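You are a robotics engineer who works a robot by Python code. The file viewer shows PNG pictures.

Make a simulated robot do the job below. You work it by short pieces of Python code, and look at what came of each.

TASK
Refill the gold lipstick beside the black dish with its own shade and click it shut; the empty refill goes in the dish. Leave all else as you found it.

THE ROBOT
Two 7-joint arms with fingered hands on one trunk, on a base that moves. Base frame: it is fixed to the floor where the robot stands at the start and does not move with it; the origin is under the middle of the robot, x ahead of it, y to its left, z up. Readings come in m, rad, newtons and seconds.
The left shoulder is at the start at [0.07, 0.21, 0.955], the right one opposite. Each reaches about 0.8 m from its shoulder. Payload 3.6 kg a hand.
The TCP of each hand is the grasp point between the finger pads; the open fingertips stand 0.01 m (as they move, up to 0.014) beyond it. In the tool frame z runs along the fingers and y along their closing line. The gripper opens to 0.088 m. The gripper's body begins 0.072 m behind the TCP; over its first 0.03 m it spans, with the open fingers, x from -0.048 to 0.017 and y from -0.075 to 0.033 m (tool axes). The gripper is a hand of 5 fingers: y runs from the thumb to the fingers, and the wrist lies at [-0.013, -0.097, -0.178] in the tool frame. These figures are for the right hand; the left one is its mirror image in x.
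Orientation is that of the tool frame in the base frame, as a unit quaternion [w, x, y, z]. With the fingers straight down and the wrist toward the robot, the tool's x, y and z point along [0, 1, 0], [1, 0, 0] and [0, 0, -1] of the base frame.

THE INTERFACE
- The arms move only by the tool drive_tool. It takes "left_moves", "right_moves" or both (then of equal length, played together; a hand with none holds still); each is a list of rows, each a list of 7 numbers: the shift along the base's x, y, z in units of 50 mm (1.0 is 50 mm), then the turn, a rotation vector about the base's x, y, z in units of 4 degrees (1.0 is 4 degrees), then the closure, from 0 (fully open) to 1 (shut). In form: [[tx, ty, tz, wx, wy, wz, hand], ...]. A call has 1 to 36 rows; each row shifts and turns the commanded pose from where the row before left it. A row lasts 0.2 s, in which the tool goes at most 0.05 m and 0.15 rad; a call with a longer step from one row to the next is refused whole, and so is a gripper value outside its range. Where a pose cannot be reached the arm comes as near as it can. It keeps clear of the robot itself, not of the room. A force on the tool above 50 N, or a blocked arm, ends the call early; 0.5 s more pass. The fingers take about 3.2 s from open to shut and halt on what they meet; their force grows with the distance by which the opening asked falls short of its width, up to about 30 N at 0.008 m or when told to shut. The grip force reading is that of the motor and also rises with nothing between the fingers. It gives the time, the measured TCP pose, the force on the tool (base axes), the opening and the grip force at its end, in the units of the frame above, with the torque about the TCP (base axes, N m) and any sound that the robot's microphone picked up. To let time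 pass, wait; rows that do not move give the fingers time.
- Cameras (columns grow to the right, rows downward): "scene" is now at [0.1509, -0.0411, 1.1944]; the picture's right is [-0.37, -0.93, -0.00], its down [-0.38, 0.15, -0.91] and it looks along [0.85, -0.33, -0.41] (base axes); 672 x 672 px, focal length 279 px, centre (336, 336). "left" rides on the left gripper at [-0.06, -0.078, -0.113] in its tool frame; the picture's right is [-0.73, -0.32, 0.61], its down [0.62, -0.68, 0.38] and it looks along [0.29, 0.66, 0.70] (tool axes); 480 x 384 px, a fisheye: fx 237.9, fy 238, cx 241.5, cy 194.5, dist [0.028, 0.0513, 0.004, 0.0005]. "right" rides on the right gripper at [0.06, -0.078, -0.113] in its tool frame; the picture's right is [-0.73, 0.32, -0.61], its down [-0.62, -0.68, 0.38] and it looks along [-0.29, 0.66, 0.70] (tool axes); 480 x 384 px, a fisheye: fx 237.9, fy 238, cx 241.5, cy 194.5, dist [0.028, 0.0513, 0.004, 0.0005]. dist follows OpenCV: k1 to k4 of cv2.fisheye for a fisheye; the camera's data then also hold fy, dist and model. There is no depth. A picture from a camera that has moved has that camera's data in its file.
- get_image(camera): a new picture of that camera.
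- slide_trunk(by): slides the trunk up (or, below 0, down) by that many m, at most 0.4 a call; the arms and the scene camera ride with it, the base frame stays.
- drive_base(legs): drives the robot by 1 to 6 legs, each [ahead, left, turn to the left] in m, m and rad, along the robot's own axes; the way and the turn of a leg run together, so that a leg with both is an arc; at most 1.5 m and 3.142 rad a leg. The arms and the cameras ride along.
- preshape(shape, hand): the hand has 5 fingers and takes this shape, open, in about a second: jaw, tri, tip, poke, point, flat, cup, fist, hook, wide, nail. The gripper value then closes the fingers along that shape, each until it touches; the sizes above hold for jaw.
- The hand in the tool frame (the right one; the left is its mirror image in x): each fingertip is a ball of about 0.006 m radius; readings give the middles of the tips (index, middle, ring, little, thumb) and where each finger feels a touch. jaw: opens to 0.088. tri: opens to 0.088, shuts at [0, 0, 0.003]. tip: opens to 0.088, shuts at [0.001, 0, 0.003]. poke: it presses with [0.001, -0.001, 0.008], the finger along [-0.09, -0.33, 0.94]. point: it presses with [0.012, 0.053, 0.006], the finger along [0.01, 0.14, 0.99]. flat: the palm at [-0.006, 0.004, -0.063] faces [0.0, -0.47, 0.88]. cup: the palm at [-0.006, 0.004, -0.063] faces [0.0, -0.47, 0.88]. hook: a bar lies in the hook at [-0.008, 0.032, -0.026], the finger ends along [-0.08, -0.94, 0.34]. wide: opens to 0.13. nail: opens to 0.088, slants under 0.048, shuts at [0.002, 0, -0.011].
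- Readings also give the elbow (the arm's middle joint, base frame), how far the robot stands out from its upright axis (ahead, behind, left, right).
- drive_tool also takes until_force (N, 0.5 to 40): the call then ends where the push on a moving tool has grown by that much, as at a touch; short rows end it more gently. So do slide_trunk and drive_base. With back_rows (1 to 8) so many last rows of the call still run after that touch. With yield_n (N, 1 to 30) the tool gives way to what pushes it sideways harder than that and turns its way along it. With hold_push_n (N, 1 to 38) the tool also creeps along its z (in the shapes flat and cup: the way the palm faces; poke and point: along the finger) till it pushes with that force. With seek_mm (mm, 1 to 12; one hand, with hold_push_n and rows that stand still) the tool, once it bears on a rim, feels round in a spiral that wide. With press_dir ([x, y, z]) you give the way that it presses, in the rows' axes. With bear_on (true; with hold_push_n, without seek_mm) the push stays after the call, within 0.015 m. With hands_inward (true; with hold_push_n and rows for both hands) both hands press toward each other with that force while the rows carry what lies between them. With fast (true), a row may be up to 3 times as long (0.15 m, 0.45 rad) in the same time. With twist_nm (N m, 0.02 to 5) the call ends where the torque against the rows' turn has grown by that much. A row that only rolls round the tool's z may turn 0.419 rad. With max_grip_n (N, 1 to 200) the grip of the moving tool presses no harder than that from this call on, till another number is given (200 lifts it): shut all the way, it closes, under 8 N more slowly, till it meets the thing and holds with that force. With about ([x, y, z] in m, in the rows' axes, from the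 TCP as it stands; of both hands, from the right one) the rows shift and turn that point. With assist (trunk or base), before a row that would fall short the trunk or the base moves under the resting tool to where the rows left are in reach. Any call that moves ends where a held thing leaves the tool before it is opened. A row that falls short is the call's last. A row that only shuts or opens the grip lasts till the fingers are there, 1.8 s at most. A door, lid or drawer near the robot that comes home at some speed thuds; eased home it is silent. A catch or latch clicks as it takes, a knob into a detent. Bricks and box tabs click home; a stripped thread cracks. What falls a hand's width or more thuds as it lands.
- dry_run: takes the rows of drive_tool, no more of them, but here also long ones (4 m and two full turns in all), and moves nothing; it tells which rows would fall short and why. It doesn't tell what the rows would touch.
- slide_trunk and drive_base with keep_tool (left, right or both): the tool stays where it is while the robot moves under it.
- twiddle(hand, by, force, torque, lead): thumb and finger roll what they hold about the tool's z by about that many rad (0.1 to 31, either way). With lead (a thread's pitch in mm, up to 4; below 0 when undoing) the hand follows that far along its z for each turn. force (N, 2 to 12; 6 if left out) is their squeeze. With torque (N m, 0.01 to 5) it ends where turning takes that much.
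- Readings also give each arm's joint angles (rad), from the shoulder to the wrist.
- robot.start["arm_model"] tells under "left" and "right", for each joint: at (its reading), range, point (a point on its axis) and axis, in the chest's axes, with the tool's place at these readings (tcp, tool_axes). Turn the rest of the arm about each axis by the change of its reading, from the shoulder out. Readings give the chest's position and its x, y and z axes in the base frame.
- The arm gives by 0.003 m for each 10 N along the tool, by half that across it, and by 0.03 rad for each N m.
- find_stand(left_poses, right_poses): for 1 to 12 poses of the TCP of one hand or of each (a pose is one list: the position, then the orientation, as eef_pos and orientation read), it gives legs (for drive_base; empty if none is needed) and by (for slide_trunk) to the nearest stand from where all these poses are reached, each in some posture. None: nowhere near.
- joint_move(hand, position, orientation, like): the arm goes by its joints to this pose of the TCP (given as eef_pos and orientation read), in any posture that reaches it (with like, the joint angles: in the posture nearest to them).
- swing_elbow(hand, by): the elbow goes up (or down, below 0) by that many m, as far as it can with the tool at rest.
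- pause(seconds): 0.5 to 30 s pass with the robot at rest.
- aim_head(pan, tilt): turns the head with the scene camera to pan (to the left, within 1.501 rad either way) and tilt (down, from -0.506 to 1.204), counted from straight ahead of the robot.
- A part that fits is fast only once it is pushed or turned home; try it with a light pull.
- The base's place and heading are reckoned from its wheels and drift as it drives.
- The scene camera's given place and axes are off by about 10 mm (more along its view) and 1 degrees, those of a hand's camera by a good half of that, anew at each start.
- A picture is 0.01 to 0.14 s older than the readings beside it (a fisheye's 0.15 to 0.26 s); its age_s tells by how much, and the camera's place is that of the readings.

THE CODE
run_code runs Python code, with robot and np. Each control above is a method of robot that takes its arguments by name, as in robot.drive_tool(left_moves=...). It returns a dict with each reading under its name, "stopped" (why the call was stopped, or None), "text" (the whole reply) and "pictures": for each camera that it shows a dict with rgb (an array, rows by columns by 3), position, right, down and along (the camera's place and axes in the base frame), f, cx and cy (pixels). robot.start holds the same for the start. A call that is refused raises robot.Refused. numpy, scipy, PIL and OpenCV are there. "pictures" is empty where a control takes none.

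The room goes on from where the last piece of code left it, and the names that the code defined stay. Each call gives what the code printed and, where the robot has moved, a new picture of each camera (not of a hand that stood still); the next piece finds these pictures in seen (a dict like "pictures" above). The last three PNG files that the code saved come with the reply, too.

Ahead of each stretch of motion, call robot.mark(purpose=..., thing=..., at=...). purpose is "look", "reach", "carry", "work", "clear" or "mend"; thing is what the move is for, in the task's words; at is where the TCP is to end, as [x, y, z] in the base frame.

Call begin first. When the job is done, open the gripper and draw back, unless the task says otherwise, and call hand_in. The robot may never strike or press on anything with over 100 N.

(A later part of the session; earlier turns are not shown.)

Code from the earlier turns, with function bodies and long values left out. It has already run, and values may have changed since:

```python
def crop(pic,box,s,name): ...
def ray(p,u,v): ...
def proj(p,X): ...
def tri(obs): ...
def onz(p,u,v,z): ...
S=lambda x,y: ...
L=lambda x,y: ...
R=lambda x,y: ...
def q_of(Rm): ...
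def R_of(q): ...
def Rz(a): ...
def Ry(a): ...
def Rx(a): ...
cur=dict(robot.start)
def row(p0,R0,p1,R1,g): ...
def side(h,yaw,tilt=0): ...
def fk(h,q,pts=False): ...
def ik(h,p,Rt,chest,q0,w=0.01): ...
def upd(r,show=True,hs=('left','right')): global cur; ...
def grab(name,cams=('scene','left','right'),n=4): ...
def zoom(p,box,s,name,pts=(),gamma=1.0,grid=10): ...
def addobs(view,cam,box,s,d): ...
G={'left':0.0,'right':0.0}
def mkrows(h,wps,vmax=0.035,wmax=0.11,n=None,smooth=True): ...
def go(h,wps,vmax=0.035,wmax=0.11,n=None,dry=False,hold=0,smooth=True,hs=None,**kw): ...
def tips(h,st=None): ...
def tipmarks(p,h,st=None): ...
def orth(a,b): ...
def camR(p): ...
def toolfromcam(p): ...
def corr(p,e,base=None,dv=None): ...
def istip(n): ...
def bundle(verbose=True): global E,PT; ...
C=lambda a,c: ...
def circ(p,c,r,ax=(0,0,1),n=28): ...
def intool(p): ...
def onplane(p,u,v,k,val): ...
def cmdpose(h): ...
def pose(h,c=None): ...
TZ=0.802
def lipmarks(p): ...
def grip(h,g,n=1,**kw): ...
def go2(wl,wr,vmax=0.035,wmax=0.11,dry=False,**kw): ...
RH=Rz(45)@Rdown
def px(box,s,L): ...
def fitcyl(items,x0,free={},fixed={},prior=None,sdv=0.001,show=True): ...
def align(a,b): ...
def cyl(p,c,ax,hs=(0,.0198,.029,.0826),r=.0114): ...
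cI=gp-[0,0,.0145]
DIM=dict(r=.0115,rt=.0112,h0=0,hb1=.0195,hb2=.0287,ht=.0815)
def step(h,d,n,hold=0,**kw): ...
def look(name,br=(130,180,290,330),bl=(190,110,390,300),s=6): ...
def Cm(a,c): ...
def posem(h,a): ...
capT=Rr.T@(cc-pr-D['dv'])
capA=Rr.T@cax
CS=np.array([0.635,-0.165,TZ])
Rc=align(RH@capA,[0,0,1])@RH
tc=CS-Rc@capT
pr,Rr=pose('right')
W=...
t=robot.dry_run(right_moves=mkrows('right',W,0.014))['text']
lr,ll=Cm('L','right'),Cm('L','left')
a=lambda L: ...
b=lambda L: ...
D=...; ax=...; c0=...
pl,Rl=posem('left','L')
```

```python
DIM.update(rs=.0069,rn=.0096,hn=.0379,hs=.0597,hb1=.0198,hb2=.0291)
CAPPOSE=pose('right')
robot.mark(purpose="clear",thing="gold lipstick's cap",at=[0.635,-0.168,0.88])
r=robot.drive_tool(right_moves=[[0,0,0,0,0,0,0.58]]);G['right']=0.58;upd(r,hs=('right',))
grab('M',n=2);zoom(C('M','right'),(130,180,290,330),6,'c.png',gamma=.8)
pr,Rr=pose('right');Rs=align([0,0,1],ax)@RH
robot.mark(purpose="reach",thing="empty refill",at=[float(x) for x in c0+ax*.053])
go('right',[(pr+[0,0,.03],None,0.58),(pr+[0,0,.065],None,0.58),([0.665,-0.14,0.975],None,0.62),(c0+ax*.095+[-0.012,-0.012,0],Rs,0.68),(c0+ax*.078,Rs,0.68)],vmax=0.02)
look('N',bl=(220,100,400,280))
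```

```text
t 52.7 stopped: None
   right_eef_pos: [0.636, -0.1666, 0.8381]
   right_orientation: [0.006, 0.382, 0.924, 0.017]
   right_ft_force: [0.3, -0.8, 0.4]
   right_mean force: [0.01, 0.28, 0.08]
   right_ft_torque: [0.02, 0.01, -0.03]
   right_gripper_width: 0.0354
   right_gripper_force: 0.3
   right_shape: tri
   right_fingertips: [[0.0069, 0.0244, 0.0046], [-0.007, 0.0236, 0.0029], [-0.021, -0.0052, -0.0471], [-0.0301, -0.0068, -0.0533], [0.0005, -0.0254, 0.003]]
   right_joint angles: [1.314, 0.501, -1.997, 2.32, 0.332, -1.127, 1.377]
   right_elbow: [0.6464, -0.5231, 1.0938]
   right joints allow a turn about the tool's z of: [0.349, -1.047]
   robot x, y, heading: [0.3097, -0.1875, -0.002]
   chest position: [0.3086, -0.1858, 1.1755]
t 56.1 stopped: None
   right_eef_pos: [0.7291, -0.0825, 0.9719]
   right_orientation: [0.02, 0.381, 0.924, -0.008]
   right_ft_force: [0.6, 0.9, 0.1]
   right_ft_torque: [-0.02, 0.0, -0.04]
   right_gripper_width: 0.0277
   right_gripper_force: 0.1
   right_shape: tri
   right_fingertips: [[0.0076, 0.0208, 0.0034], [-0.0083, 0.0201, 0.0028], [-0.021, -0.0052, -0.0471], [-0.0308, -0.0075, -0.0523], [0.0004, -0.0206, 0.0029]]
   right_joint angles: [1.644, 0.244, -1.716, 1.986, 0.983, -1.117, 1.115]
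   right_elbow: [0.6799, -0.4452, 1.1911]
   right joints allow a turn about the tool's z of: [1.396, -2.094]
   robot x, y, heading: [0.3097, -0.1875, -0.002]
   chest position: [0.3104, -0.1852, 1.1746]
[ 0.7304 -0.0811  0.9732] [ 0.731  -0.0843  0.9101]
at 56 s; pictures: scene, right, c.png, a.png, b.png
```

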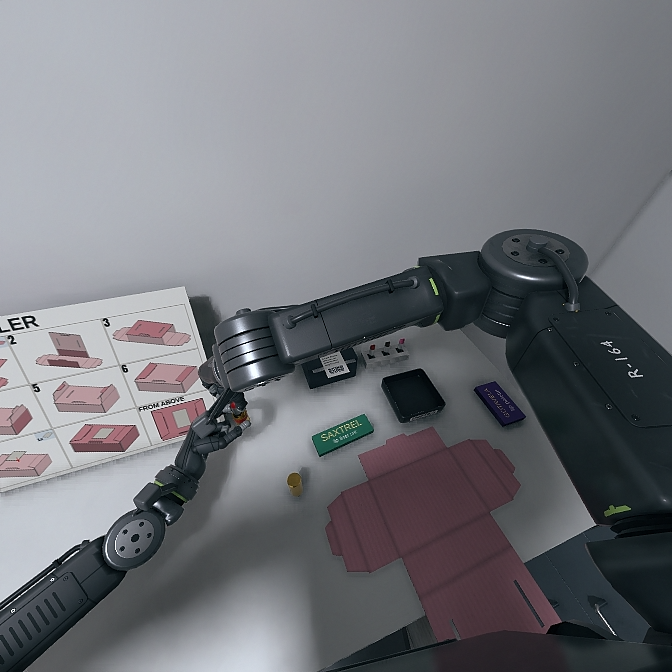

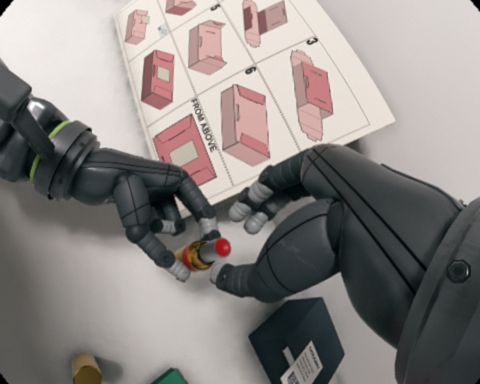

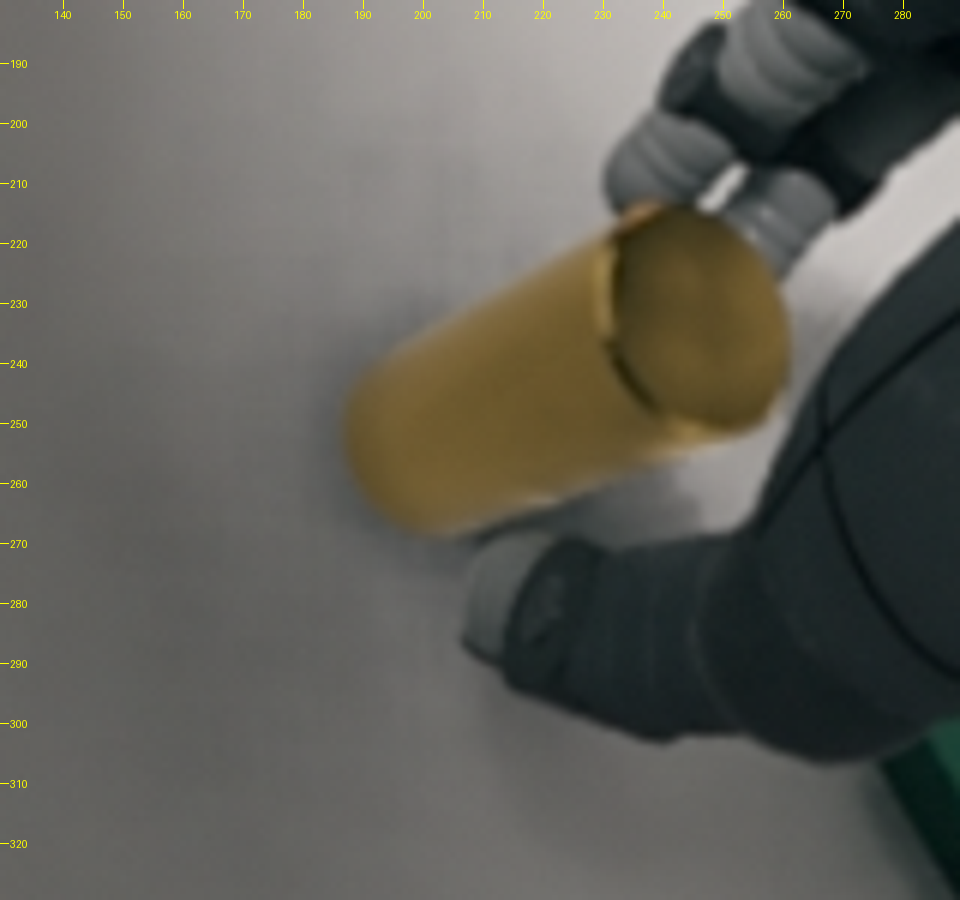

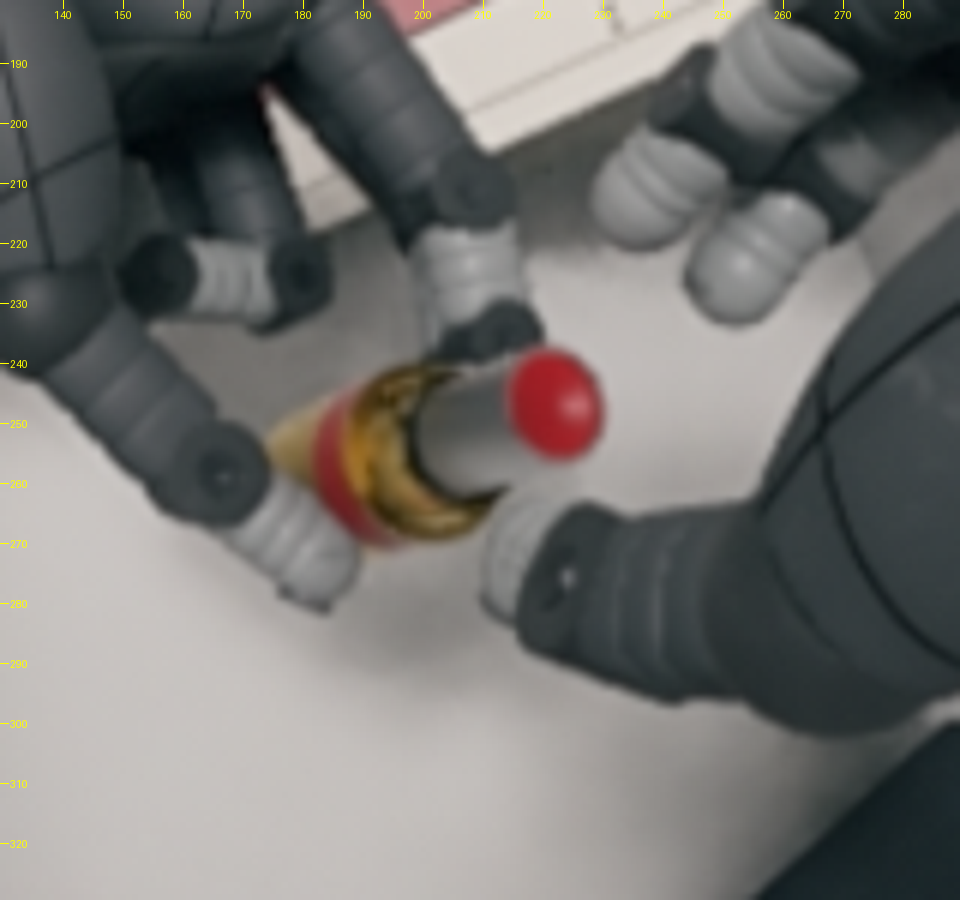

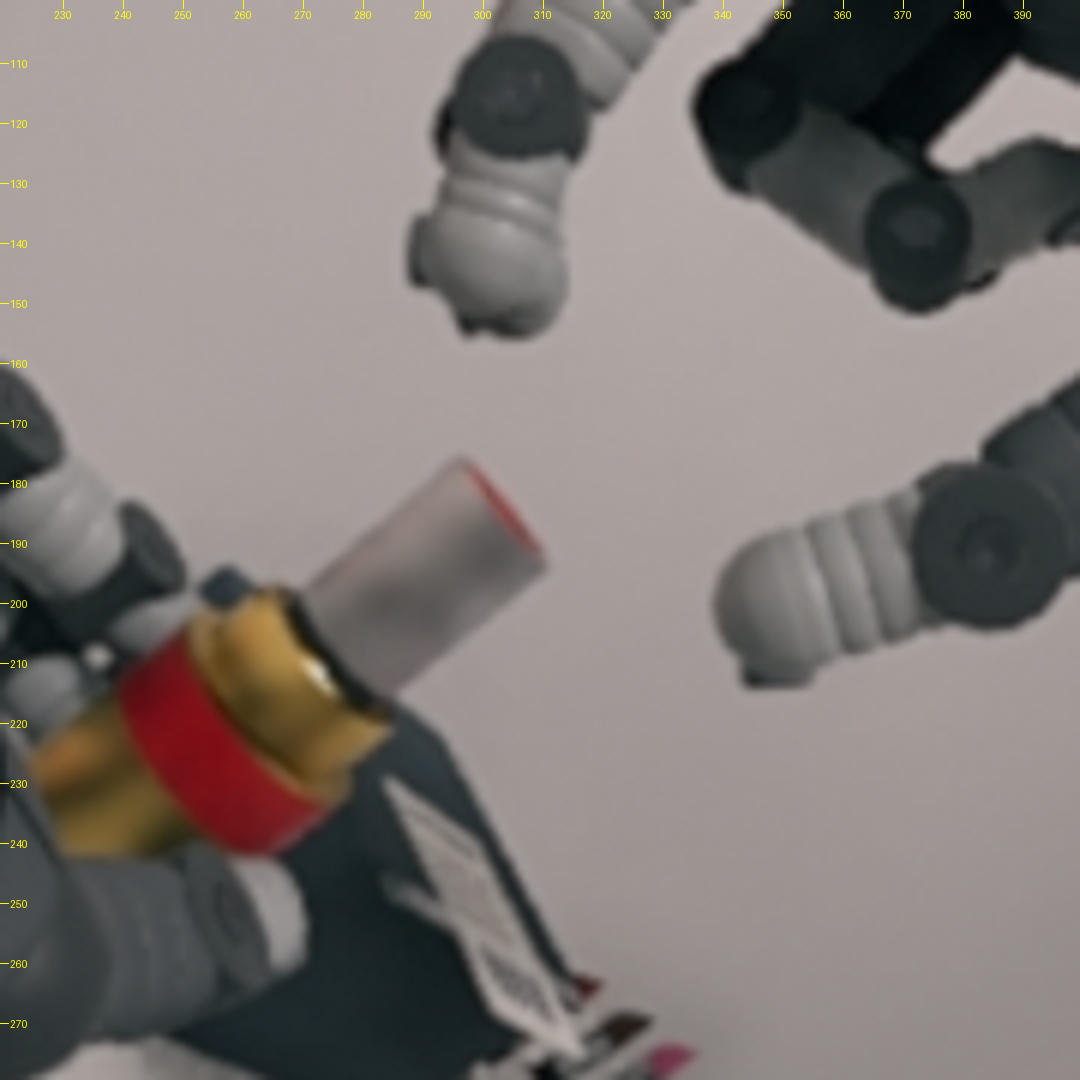

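```python
nr,nl=Cm('N','right'),Cm('N','left');a=lambda L:px((130,180),6,L);b=lambda L:px((220,100),6,L)
pr,Rr=posem('right','N')
X,e=tri([(nr,*a([(556,405)])[0]),(nl,*b([(506,510)])[0])]);off=Rr.T@(X-pr);print(X,e,'in right tool',off)
print('tips pred',[proj(nl,pr+Rr@np.array(cur['right_fingertips'][i])) for i in(0,4)],b([(484,258),(776,601)]))
if np.linalg.norm(off[:2])<0.003:
    d=Rr@(off-[0.0005,-0.0005,-0.0065])
    p0,_=pose('right')
    go('right',[(p0+d,None,0.72)],vmax=0.007)
    r=robot.drive_tool(right_moves=[[0,0,0,0,0,0,1]]*5,max_grip_n=12);G['right']=1.;upd(r)
    look('O',bl=(220,100,400,280))
```

```text
[ 0.7309 -0.0822  0.9559] [0.0008, 0.0008] in right tool [0.0001 0.0004 0.0176]
tips pred [array([297.1216, 137.8838]), array([346.9306, 195.6934])] [(300.1666666666667, 142.5), (348.83333333333337, 199.66666666666669)]
t 57.7 stopped: None
   right_eef_pos: [0.7315, -0.0809, 0.9469]
   right_orientation: [0.021, 0.382, 0.924, -0.007]
   right_ft_force: [0.2, -0.5, -0.3]
   right_ft_torque: [0.05, 0.01, 0.02]
   right_gripper_width: 0.0245
   right_gripper_force: 0.1
   right_shape: tri
   right_fingertips: [[0.0067, 0.0185, 0.0025], [-0.0076, 0.0191, 0.003], [-0.021, -0.0052, -0.0471], [-0.0308, -0.0075, -0.0523], [-0.0002, -0.0198, 0.0028]]
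   right_joint angles: [1.604, 0.239, -1.765, 1.974, 0.909, -1.086, 1.14]
   right_elbow: [0.6775, -0.441, 1.1814]
   right joints allow a turn about the tool's z of: [1.396, -2.094]
   robot x, y, heading: [0.3097, -0.1875, -0.002]
   chest position: [0.3091, -0.1853, 1.1766]
t 60.0 stopped: None
   left_eef_pos: [0.7325, -0.0857, 0.9097]
   left_orientation: [0.581, 0.406, 0.578, -0.405]
   left_ft_force: [-0.3, 0.0, -0.2]
   left_mean force: [-0.14, -0.17, 0.17]
   left_ft_torque: [0.01, -0.04, -0.03]
   left_gripper_width: 0.0163
   left_gripper_force: 17.9
   left_shape: tri
   left_fingertips: [[-0.0069, 0.0131, 0.0032], [0.0075, 0.0142, 0.0033], [0.0215, -0.004, -0.0548], [0.0313, -0.0044, -0.0583], [0.0, -0.0156, 0.002]]
   left_touch: [[-0.0067, 0.0105, 0.0017], [0.0082, 0.0109, 0.0022], -, -, [0.0006, -0.0119, 0.0029]]
   left_joint angles: [-0.117, 0.881, -0.66, 2.117, 1.616, 0.307, 0.539]
   left_elbow: [0.3742, 0.2477, 0.967]
   right_eef_pos: [0.7315, -0.0809, 0.9468]
   right_orientation: [0.021, 0.382, 0.924, -0.007]
   right_ft_force: [0.2, 0.4, 0.4]
   right_mean force: [0.01, 0.13, 0.06]
   right_ft_torque: [-0.01, 0.01, 0.0]
   right_gripper_width: 0.0041
   right_gripper_force: 7.8
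   right_shape: tri
   right_fingertips: [[0.0078, 0.0081, 0.0038], [-0.0068, 0.007, 0.0035], [-0.0202, -0.0052, -0.0536], [-0.0309, -0.0066, -0.0572], [-0.0013, -0.0108, 0.0036]]
   right_touch: [[0.0059, 0.005, 0.0046], [-0.0031, 0.0046, 0.0038], -, -, [-0.0005, -0.0066, 0.0035]]
   right_joint angles: [1.602, 0.239, -1.765, 1.974, 0.909, -1.086, 1.14]
   right_elbow: [0.6775, -0.441, 1.1814]
   right joints allow a turn about the tool's z of: [1.396, -2.094]
   robot x, y, heading: [0.3097, -0.1875, -0.002]
   chest position: [0.3091, -0.1853, 1.1765]
[ 0.7327 -0.0824  0.9486] [ 0.731  -0.0843  0.9101]
at 60 s; pictures: scene, right, a.png, b.png
```

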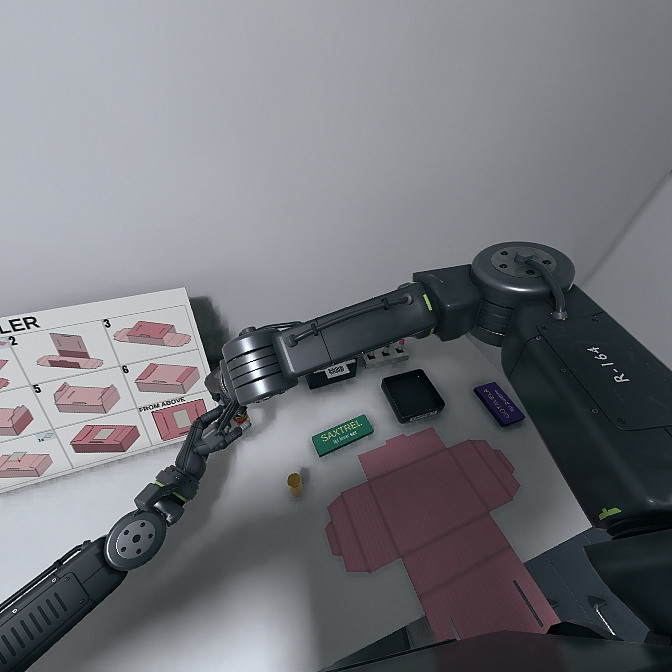

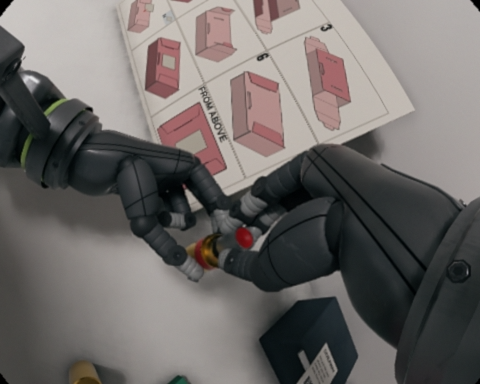

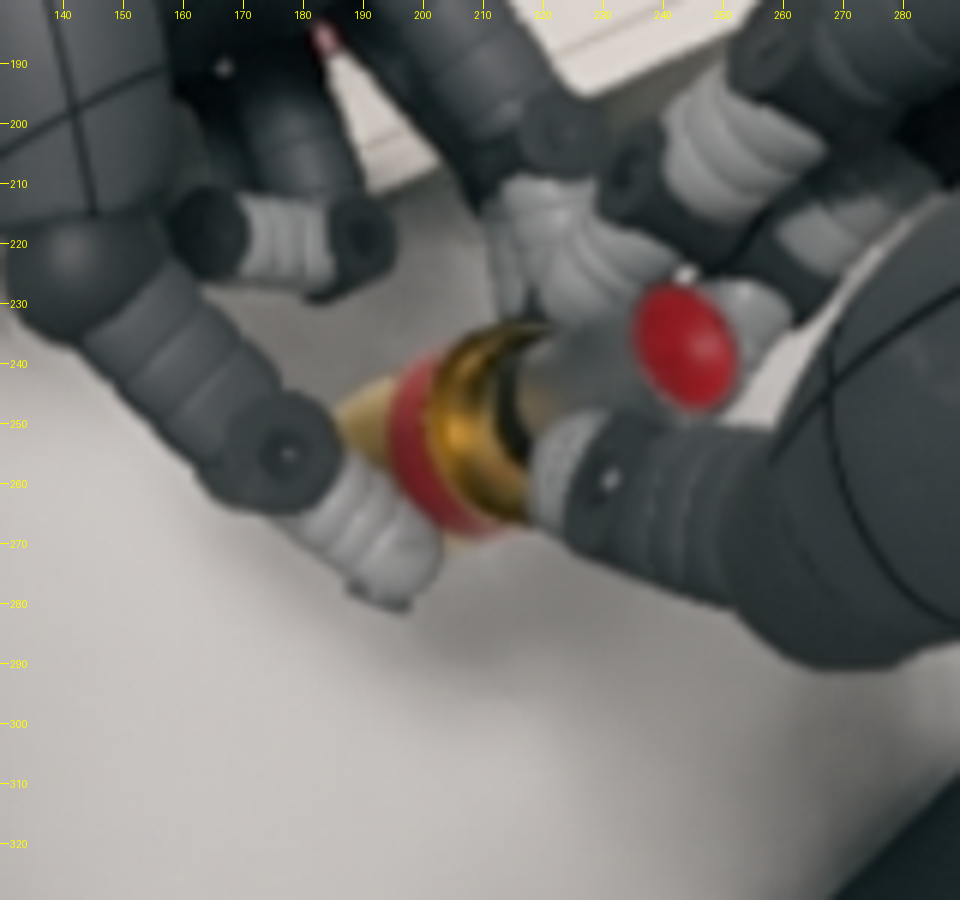

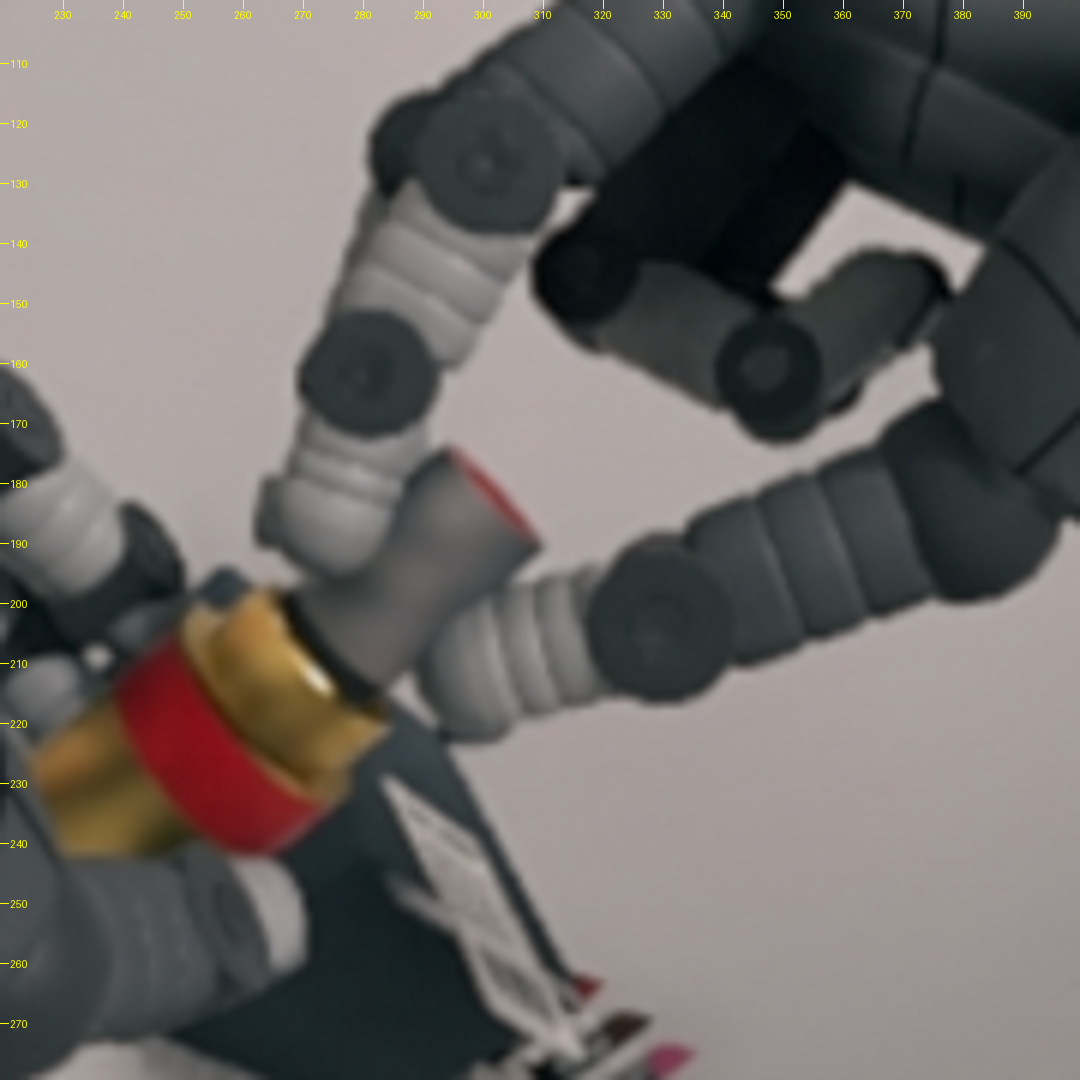

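```python
pr,Rr=pose('right');O_R=(pr,Rr)
axp=np.array([-0.02,0.04,1]);axp/=np.linalg.norm(axp)
robot.mark(purpose="work",thing="empty refill",at=[float(x) for x in pr+axp*0.036])
step('right',axp*0.036,9,until_force=12)
look('P',bl=(220,100,400,280))
```

```text
t 62.4 stopped: None
   left_eef_pos: [0.7325, -0.0857, 0.9097]
   left_orientation: [0.581, 0.406, 0.578, -0.405]
   left_ft_force: [-0.3, -0.1, -0.6]
   left_ft_torque: [-0.01, 0.0, 0.0]
   left_gripper_width: 0.0163
   left_gripper_force: 17.4
   left_shape: tri
   left_fingertips: [[-0.0069, 0.0131, 0.0032], [0.0075, 0.0142, 0.0033], [0.0215, -0.004, -0.0548], [0.0313, -0.0044, -0.0583], [0.0, -0.0156, 0.002]]
   left_touch: [[-0.0071, 0.0101, 0.0013], [0.0081, 0.01, 0.0012], -, -, [-0.0003, -0.0123, 0.002]]
   left_joint angles: [-0.117, 0.881, -0.66, 2.117, 1.616, 0.307, 0.539]
   left_elbow: [0.3742, 0.2477, 0.967]
   right_eef_pos: [0.7299, -0.0804, 0.9827]
   right_orientation: [0.021, 0.382, 0.924, -0.007]
   right_ft_force: [-0.2, 1.0, -0.5]
   right_ft_torque: [0.01, -0.03, -0.02]
   right_gripper_width: 0.0044
   right_gripper_force: 8.9
   right_shape: tri
   right_fingertips: [[0.0078, 0.0081, 0.0038], [-0.0074, 0.0059, 0.0022], [-0.0209, -0.0043, -0.055], [-0.0314, -0.0045, -0.0598], [0.0002, -0.0113, 0.0029]]
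   right_touch: [[0.0061, 0.0051, 0.0036], [-0.0029, 0.0036, 0.0038], -, -, [0.0009, -0.0067, 0.003]]
   right_joint angles: [1.662, 0.243, -1.702, 1.983, 1.005, -1.122, 1.107]
   right_elbow: [0.6775, -0.4469, 1.1995]
   right joints allow a turn about the tool's z of: [1.396, -1.92]
   robot x, y, heading: [0.3097, -0.1875, -0.002]
   chest position: [0.3091, -0.1853, 1.1765]
[ 0.731  -0.0803  0.9834] [ 0.731  -0.0843  0.9101]
at 62 s; pictures: scene, right, a.png, b.png
```

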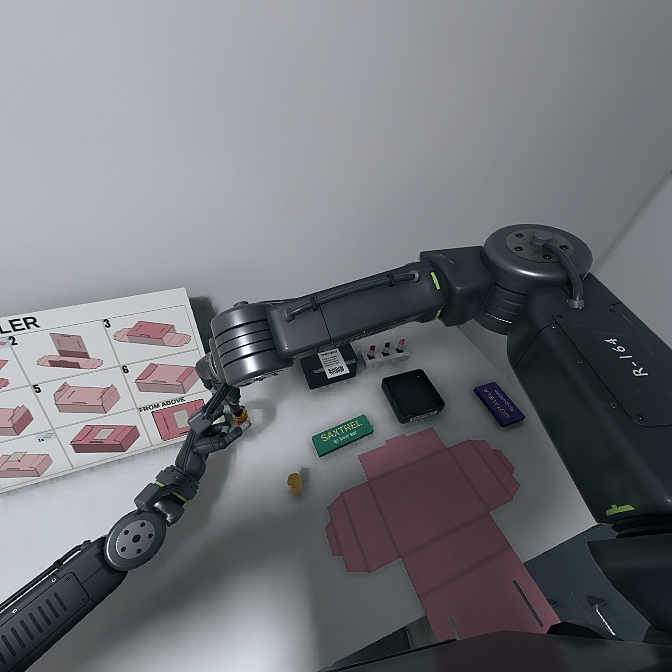

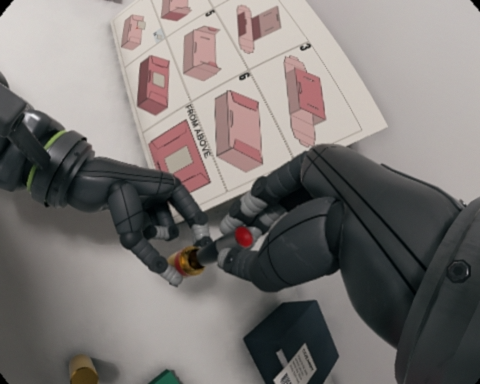

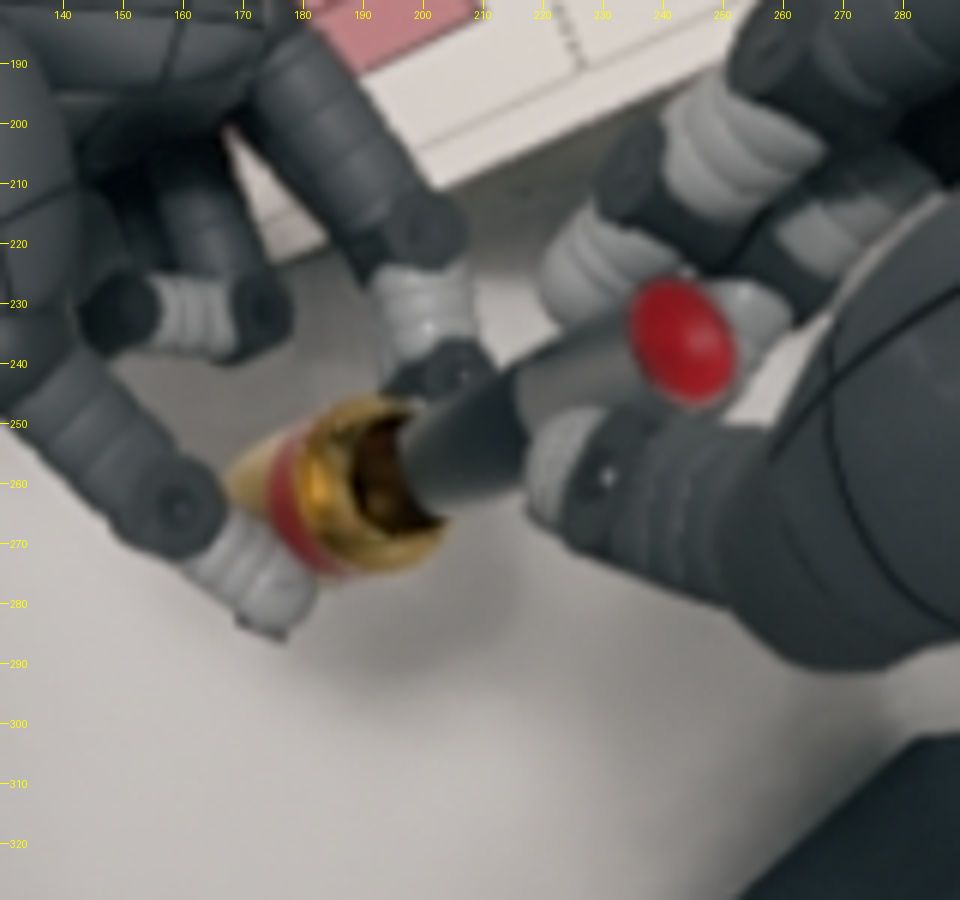

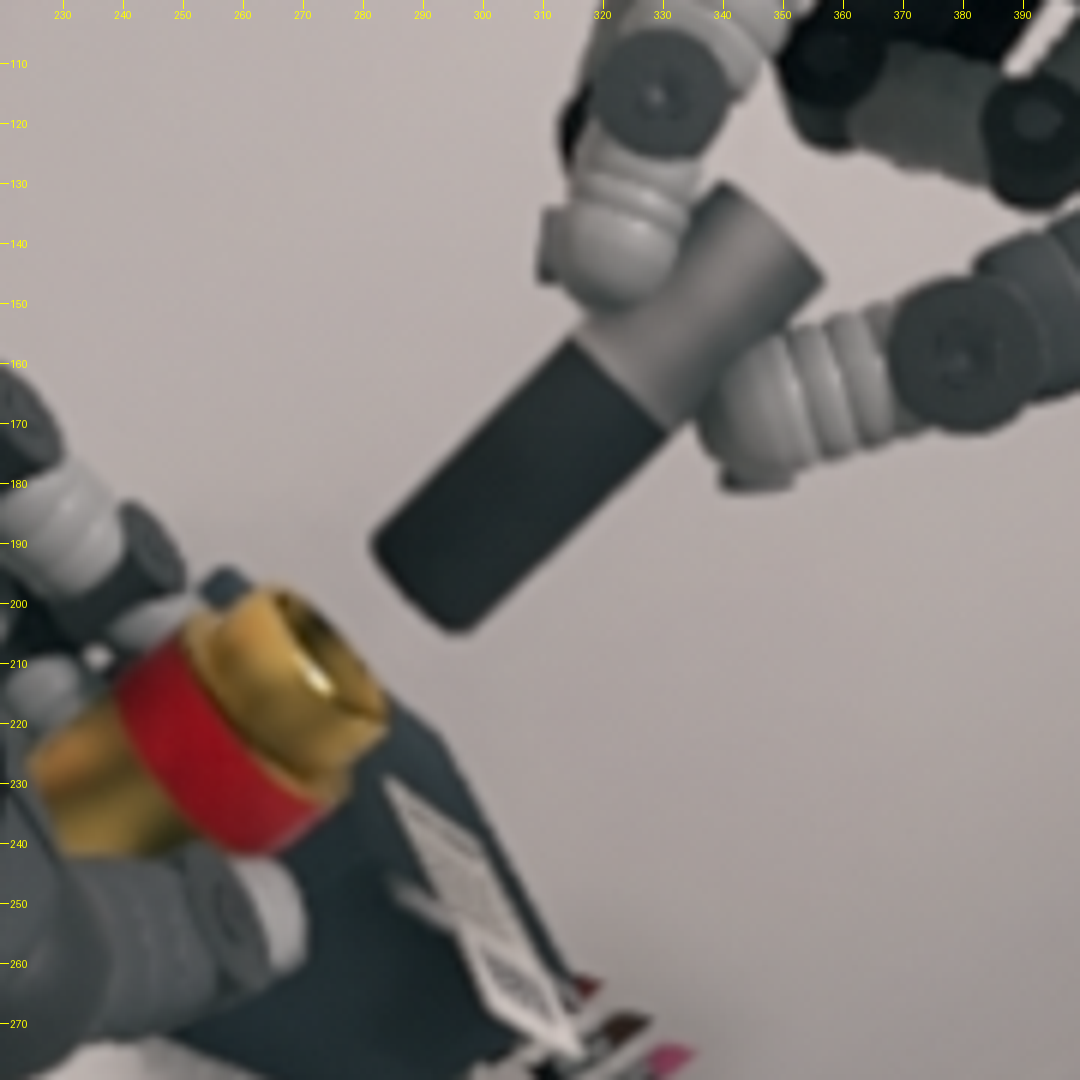

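```python
qr,ql=Cm('P','right'),Cm('P','left');pr,Rr=posem('right','P')
ec,eax,D=fitcyl([(qr,'axis',0,'L',a([(683,340)])),(qr,'side','rs',0,a([(560,341),(520,361),(440,405),(490,499)])),(qr,'ring','rs','h0',a([(398,455),(415,497),(455,513)])),
 (ql,'axis',0,'L',b([(776,229)])),(ql,'axis',0,'h0',b([(413,589)])),(ql,'axis',0,'hf',b([(622,384)])),(ql,'side','rs',0,b([(400,504),(480,426),(560,347),(705,197),(490,610),(570,532),(650,453),(805,303)]))],
 [0.731,-0.082,0.943],fixed=DIM,free=dict(L=.048,hf=.027,rs=.0069),sdv=.0008)
eT=Rr.T@(ec-pr-D['dv']);eA=Rr.T@eax;print('empty in right tool',eT,eA)
sA=C('A','scene');aR=C('A','right');bR=C('B','right')
f=lambda x,y:px((285,300),6,[(x,y)])[0];g=lambda x,y:px((20,0),6,[(x,y)])[0]
K=[tri([(sA,*f(585,470)),(aR,*g(408,633)),(bR,52,281)])[0],tri([(sA,*f(815,412)),(aR,*g(706,833)),(bR,135,358)])[0],tri([(sA,*f(957,622)),(aR,*g(503,1115))])[0],tri([(sA,*f(712,700)),(aR,*g(153,880))])[0]]
print(np.array(K),np.mean(K,0))
print('hole1',np.mean([PT[k] for k in('h1a','h1b','h1c','h1d')],0),'hole2',np.mean([PT[k] for k in('h2b','h2d')],0))
RF=np.array([0.9103,-0.3772,0.803])
def rmarks(p,c=RF):return cyl(p,c,[0,0,1],hs=(.027,.048),r=.0069)
zoom(aR,(100,60,135,95),20,'a.png',rmarks(aR),gamma=.8)
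zoom(C('G3','right'),(145,340,200,384),16,'b.png',rmarks(C('G3','right')),gamma=.8)
zoom(C('C','right'),(55,275,110,325),16,'c.png',rmarks(C('C','right')),gamma=.8)
```

```text
c [ 0.73   -0.0825  0.9438] ax [-0.0045  0.0971  0.9953] {'L': 0.0482, 'hf': 0.0279, 'rs': 0.0065} dv [-0.0007  0.0003  0.0003] rms 0.23
[ 0.3 -0.  -0.6 -0.3 -0.  -0.3  0.1  0.2  0.2 -0.1  0.2 -0.1 -0.2 -0.  -0.   0.2  0.1 -0.   0.4  0.4  0.1 -0.1  0.2 -0.3  0.2  0.2]
empty in right tool [ 0.0002 -0.0018  0.0405] [ 0.0277  0.0688 -0.9972]
[[ 0.8301 -0.3849  0.8311]
 [ 0.8448 -0.4872  0.8305]
 [ 0.7436 -0.5021  0.8283]
 [ 0.7278 -0.4008  0.8313]] [ 0.7866 -0.4438  0.8303]
hole1 [ 0.91   -0.3769  0.8222] hole2 [ 0.9146 -0.4162  0.8223]
at 62 s; pictures: a.png, b.png, c.png
```

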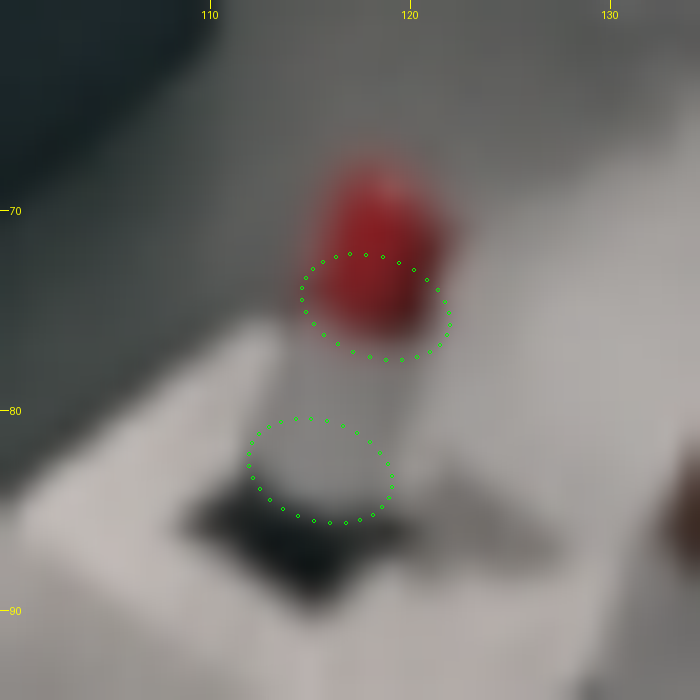

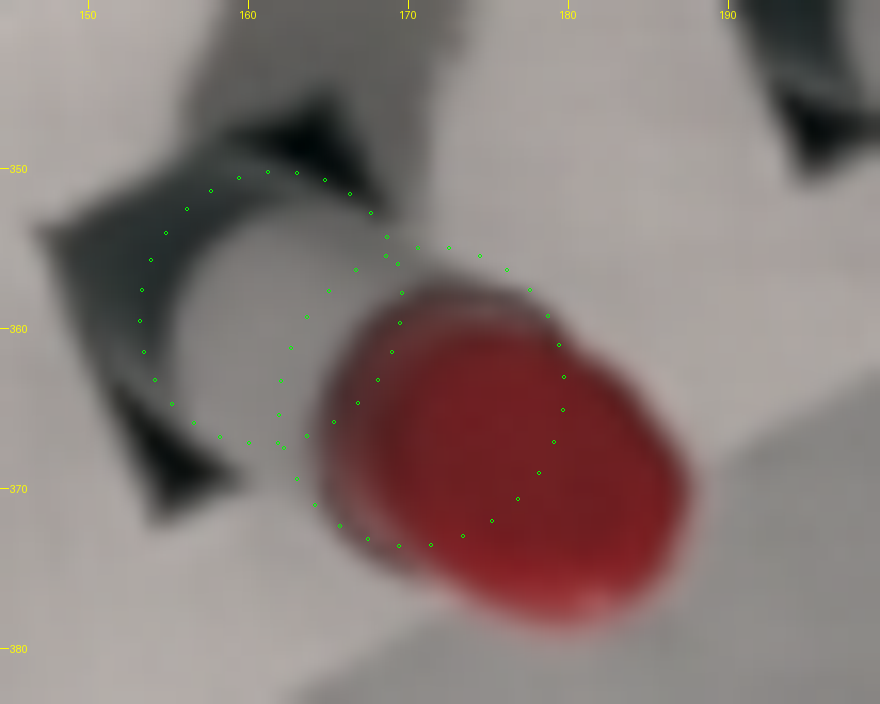

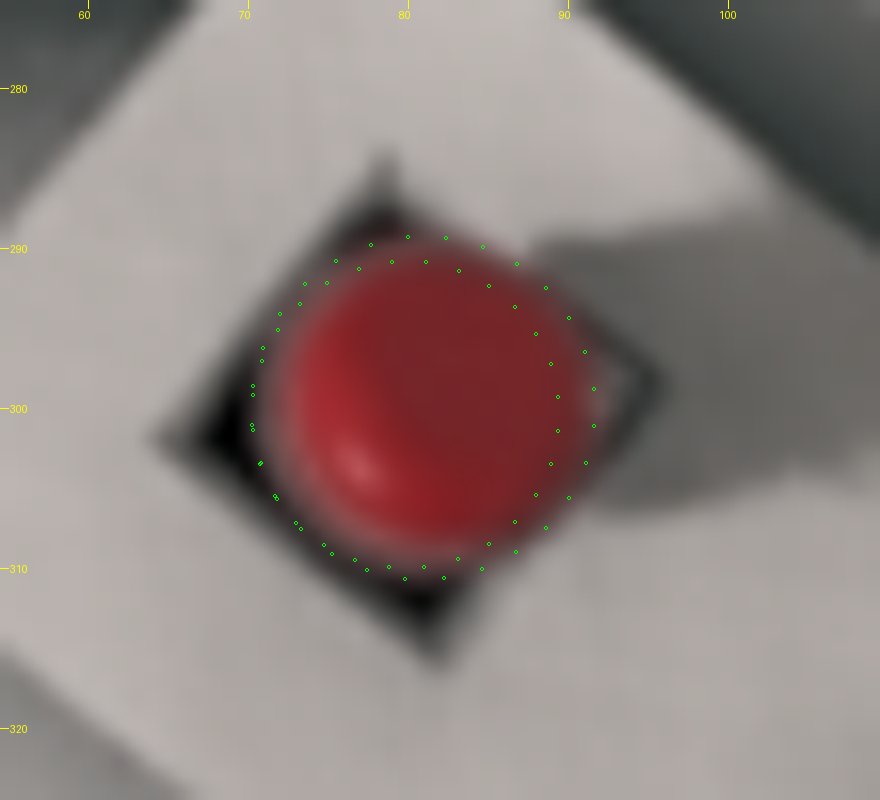

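```python
DS=np.array([0.787,-0.444,0.804]);Re=align(RH@eA,[0,0,1])@RH;te=DS-Re@eT
pr,Rr=pose('right')
W=[(pr+[0,-0.012,0.012],None,None),([0.765,-0.33,0.97],Re,None),([te[0],te[1],0.915],Re,None),(te+[0,0,0.008],Re,None)]
t=robot.dry_run(right_moves=mkrows('right',W,0.028))['text'];print(t)
if t.startswith('every'):
    robot.mark(purpose="carry",thing="empty refill",at=[float(x) for x in te])
    go('right',W,vmax=0.028)
    step('right',[0,0,-0.014],7,until_force=2)
    grab('Q');print(pose('right'))
    zoom(C('Q','right'),(130,180,290,330),6,'a.png',gamma=.6)
    zoom(C('Q','scene'),(200,380,280,450),10,'b.png',gamma=.8)
    zoom(C('Q','left'),(220,170,310,260),10,'c.png',gamma=.8)
```

```text
every row is in reach
right fingertips at the last pose, as now bent (base frame): [[0.787, -0.434, 0.849], [0.796, -0.446, 0.85], [0.797, -0.467, 0.907], [0.804, -0.474, 0.91], [0.779, -0.453, 0.849]]
t 67.4 stopped: None
   right_eef_pos: [0.7864, -0.4462, 0.8524]
   right_orientation: [0.001, 0.387, 0.922, 0.034]
   right_ft_force: [-0.7, -0.1, -0.5]
   right_ft_torque: [0.04, -0.02, -0.01]
   right_gripper_width: 0.0031
   right_gripper_force: 9.5
   right_shape: tri
   right_fingertips: [[0.0094, 0.0069, 0.0041], [-0.0074, 0.0059, 0.0022], [-0.0209, -0.0043, -0.055], [-0.0314, -0.0045, -0.0598], [-0.0014, -0.0098, 0.0029]]
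   right_touch: [[0.0069, 0.0049, 0.0041], [-0.0041, 0.0041, 0.0031], -, -, [-0.0004, -0.0058, 0.0029]]
   right_joint angles: [1.459, 1.237, -1.934, 1.883, 1.553, -0.436, -0.209]
   right_elbow: [0.4985, -0.6766, 1.1538]
   right joints allow a turn about the tool's z of: [0.0, 0.0]
   robot x, y, heading: [0.3097, -0.1875, -0.002]
   chest position: [0.3082, -0.1866, 1.1762]
t 69.4 stopped: stopped in row 7 (right hand): the force on the tool changed by as much as was asked; the commanded pose now lies on the row's line, as far along as the tool got
   left_eef_pos: [0.7313, -0.0869, 0.9117]
   left_orientation: [0.581, 0.406, 0.578, -0.405]
   left_ft_force: [0.2, 0.4, -0.4]
   left_ft_torque: [0.01, -0.02, 0.02]
   left_gripper_width: 0.0156
   left_gripper_force: 17.7
   left_shape: tri
   left_fingertips: [[-0.0069, 0.0131, 0.0032], [0.0064, 0.0138, 0.003], [0.0215, -0.004, -0.0548], [0.0313, -0.0044, -0.0583], [-0.0006, -0.0153, 0.001]]
   left_touch: [[-0.0068, 0.0092, 0.002], [0.0055, 0.0111, 0.0024], -, -, [0.0, -0.0115, 0.0011]]
   left_joint angles: [-0.117, 0.88, -0.656, 2.119, 1.621, 0.305, 0.536]
   left_elbow: [0.3767, 0.2475, 0.9638]
   right_eef_pos: [0.7866, -0.4457, 0.8442]
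   right_orientation: [0.001, 0.387, 0.922, 0.034]
   right_ft_force: [-0.2, 0.0, -0.1]
   right_ft_torque: [0.02, 0.02, -0.02]
   right_gripper_width: 0.0033
   right_gripper_force: 11.7
   right_shape: tri
   right_fingertips: [[0.0094, 0.0079, 0.0037], [-0.0077, 0.0045, 0.003], [-0.0209, -0.0043, -0.055], [-0.0314, -0.0045, -0.0598], [-0.0004, -0.0101, 0.0022]]
   right_touch: [[0.0067, 0.0044, 0.004], [-0.0032, 0.0041, 0.0011], -, -, [0.0004, -0.0057, 0.0031]]
   right_joint angles: [1.435, 1.223, -1.936, 1.864, 1.553, -0.414, -0.22]
   right_elbow: [0.5025, -0.6763, 1.1482]
   right joints allow a turn about the tool's z of: [0.0, 0.0]
   robot x, y, heading: [0.3097, -0.1875, -0.002]
   chest position: [0.3082, -0.1866, 1.1762]
   stopped in row 7 (right hand): the force on the tool changed by as much as was asked; the commanded pose now lies on the row's line, as far along as the tool got
(array([ 0.7879, -0.4458,  0.8439]), array([[-0.701 ,  0.7126,  0.0285],
       [ 0.7127,  0.6988,  0.0608],
       [ 0.0234,  0.0629, -0.9977]]))
at 69 s; pictures: scene, right, a.png, b.png, c.png
```

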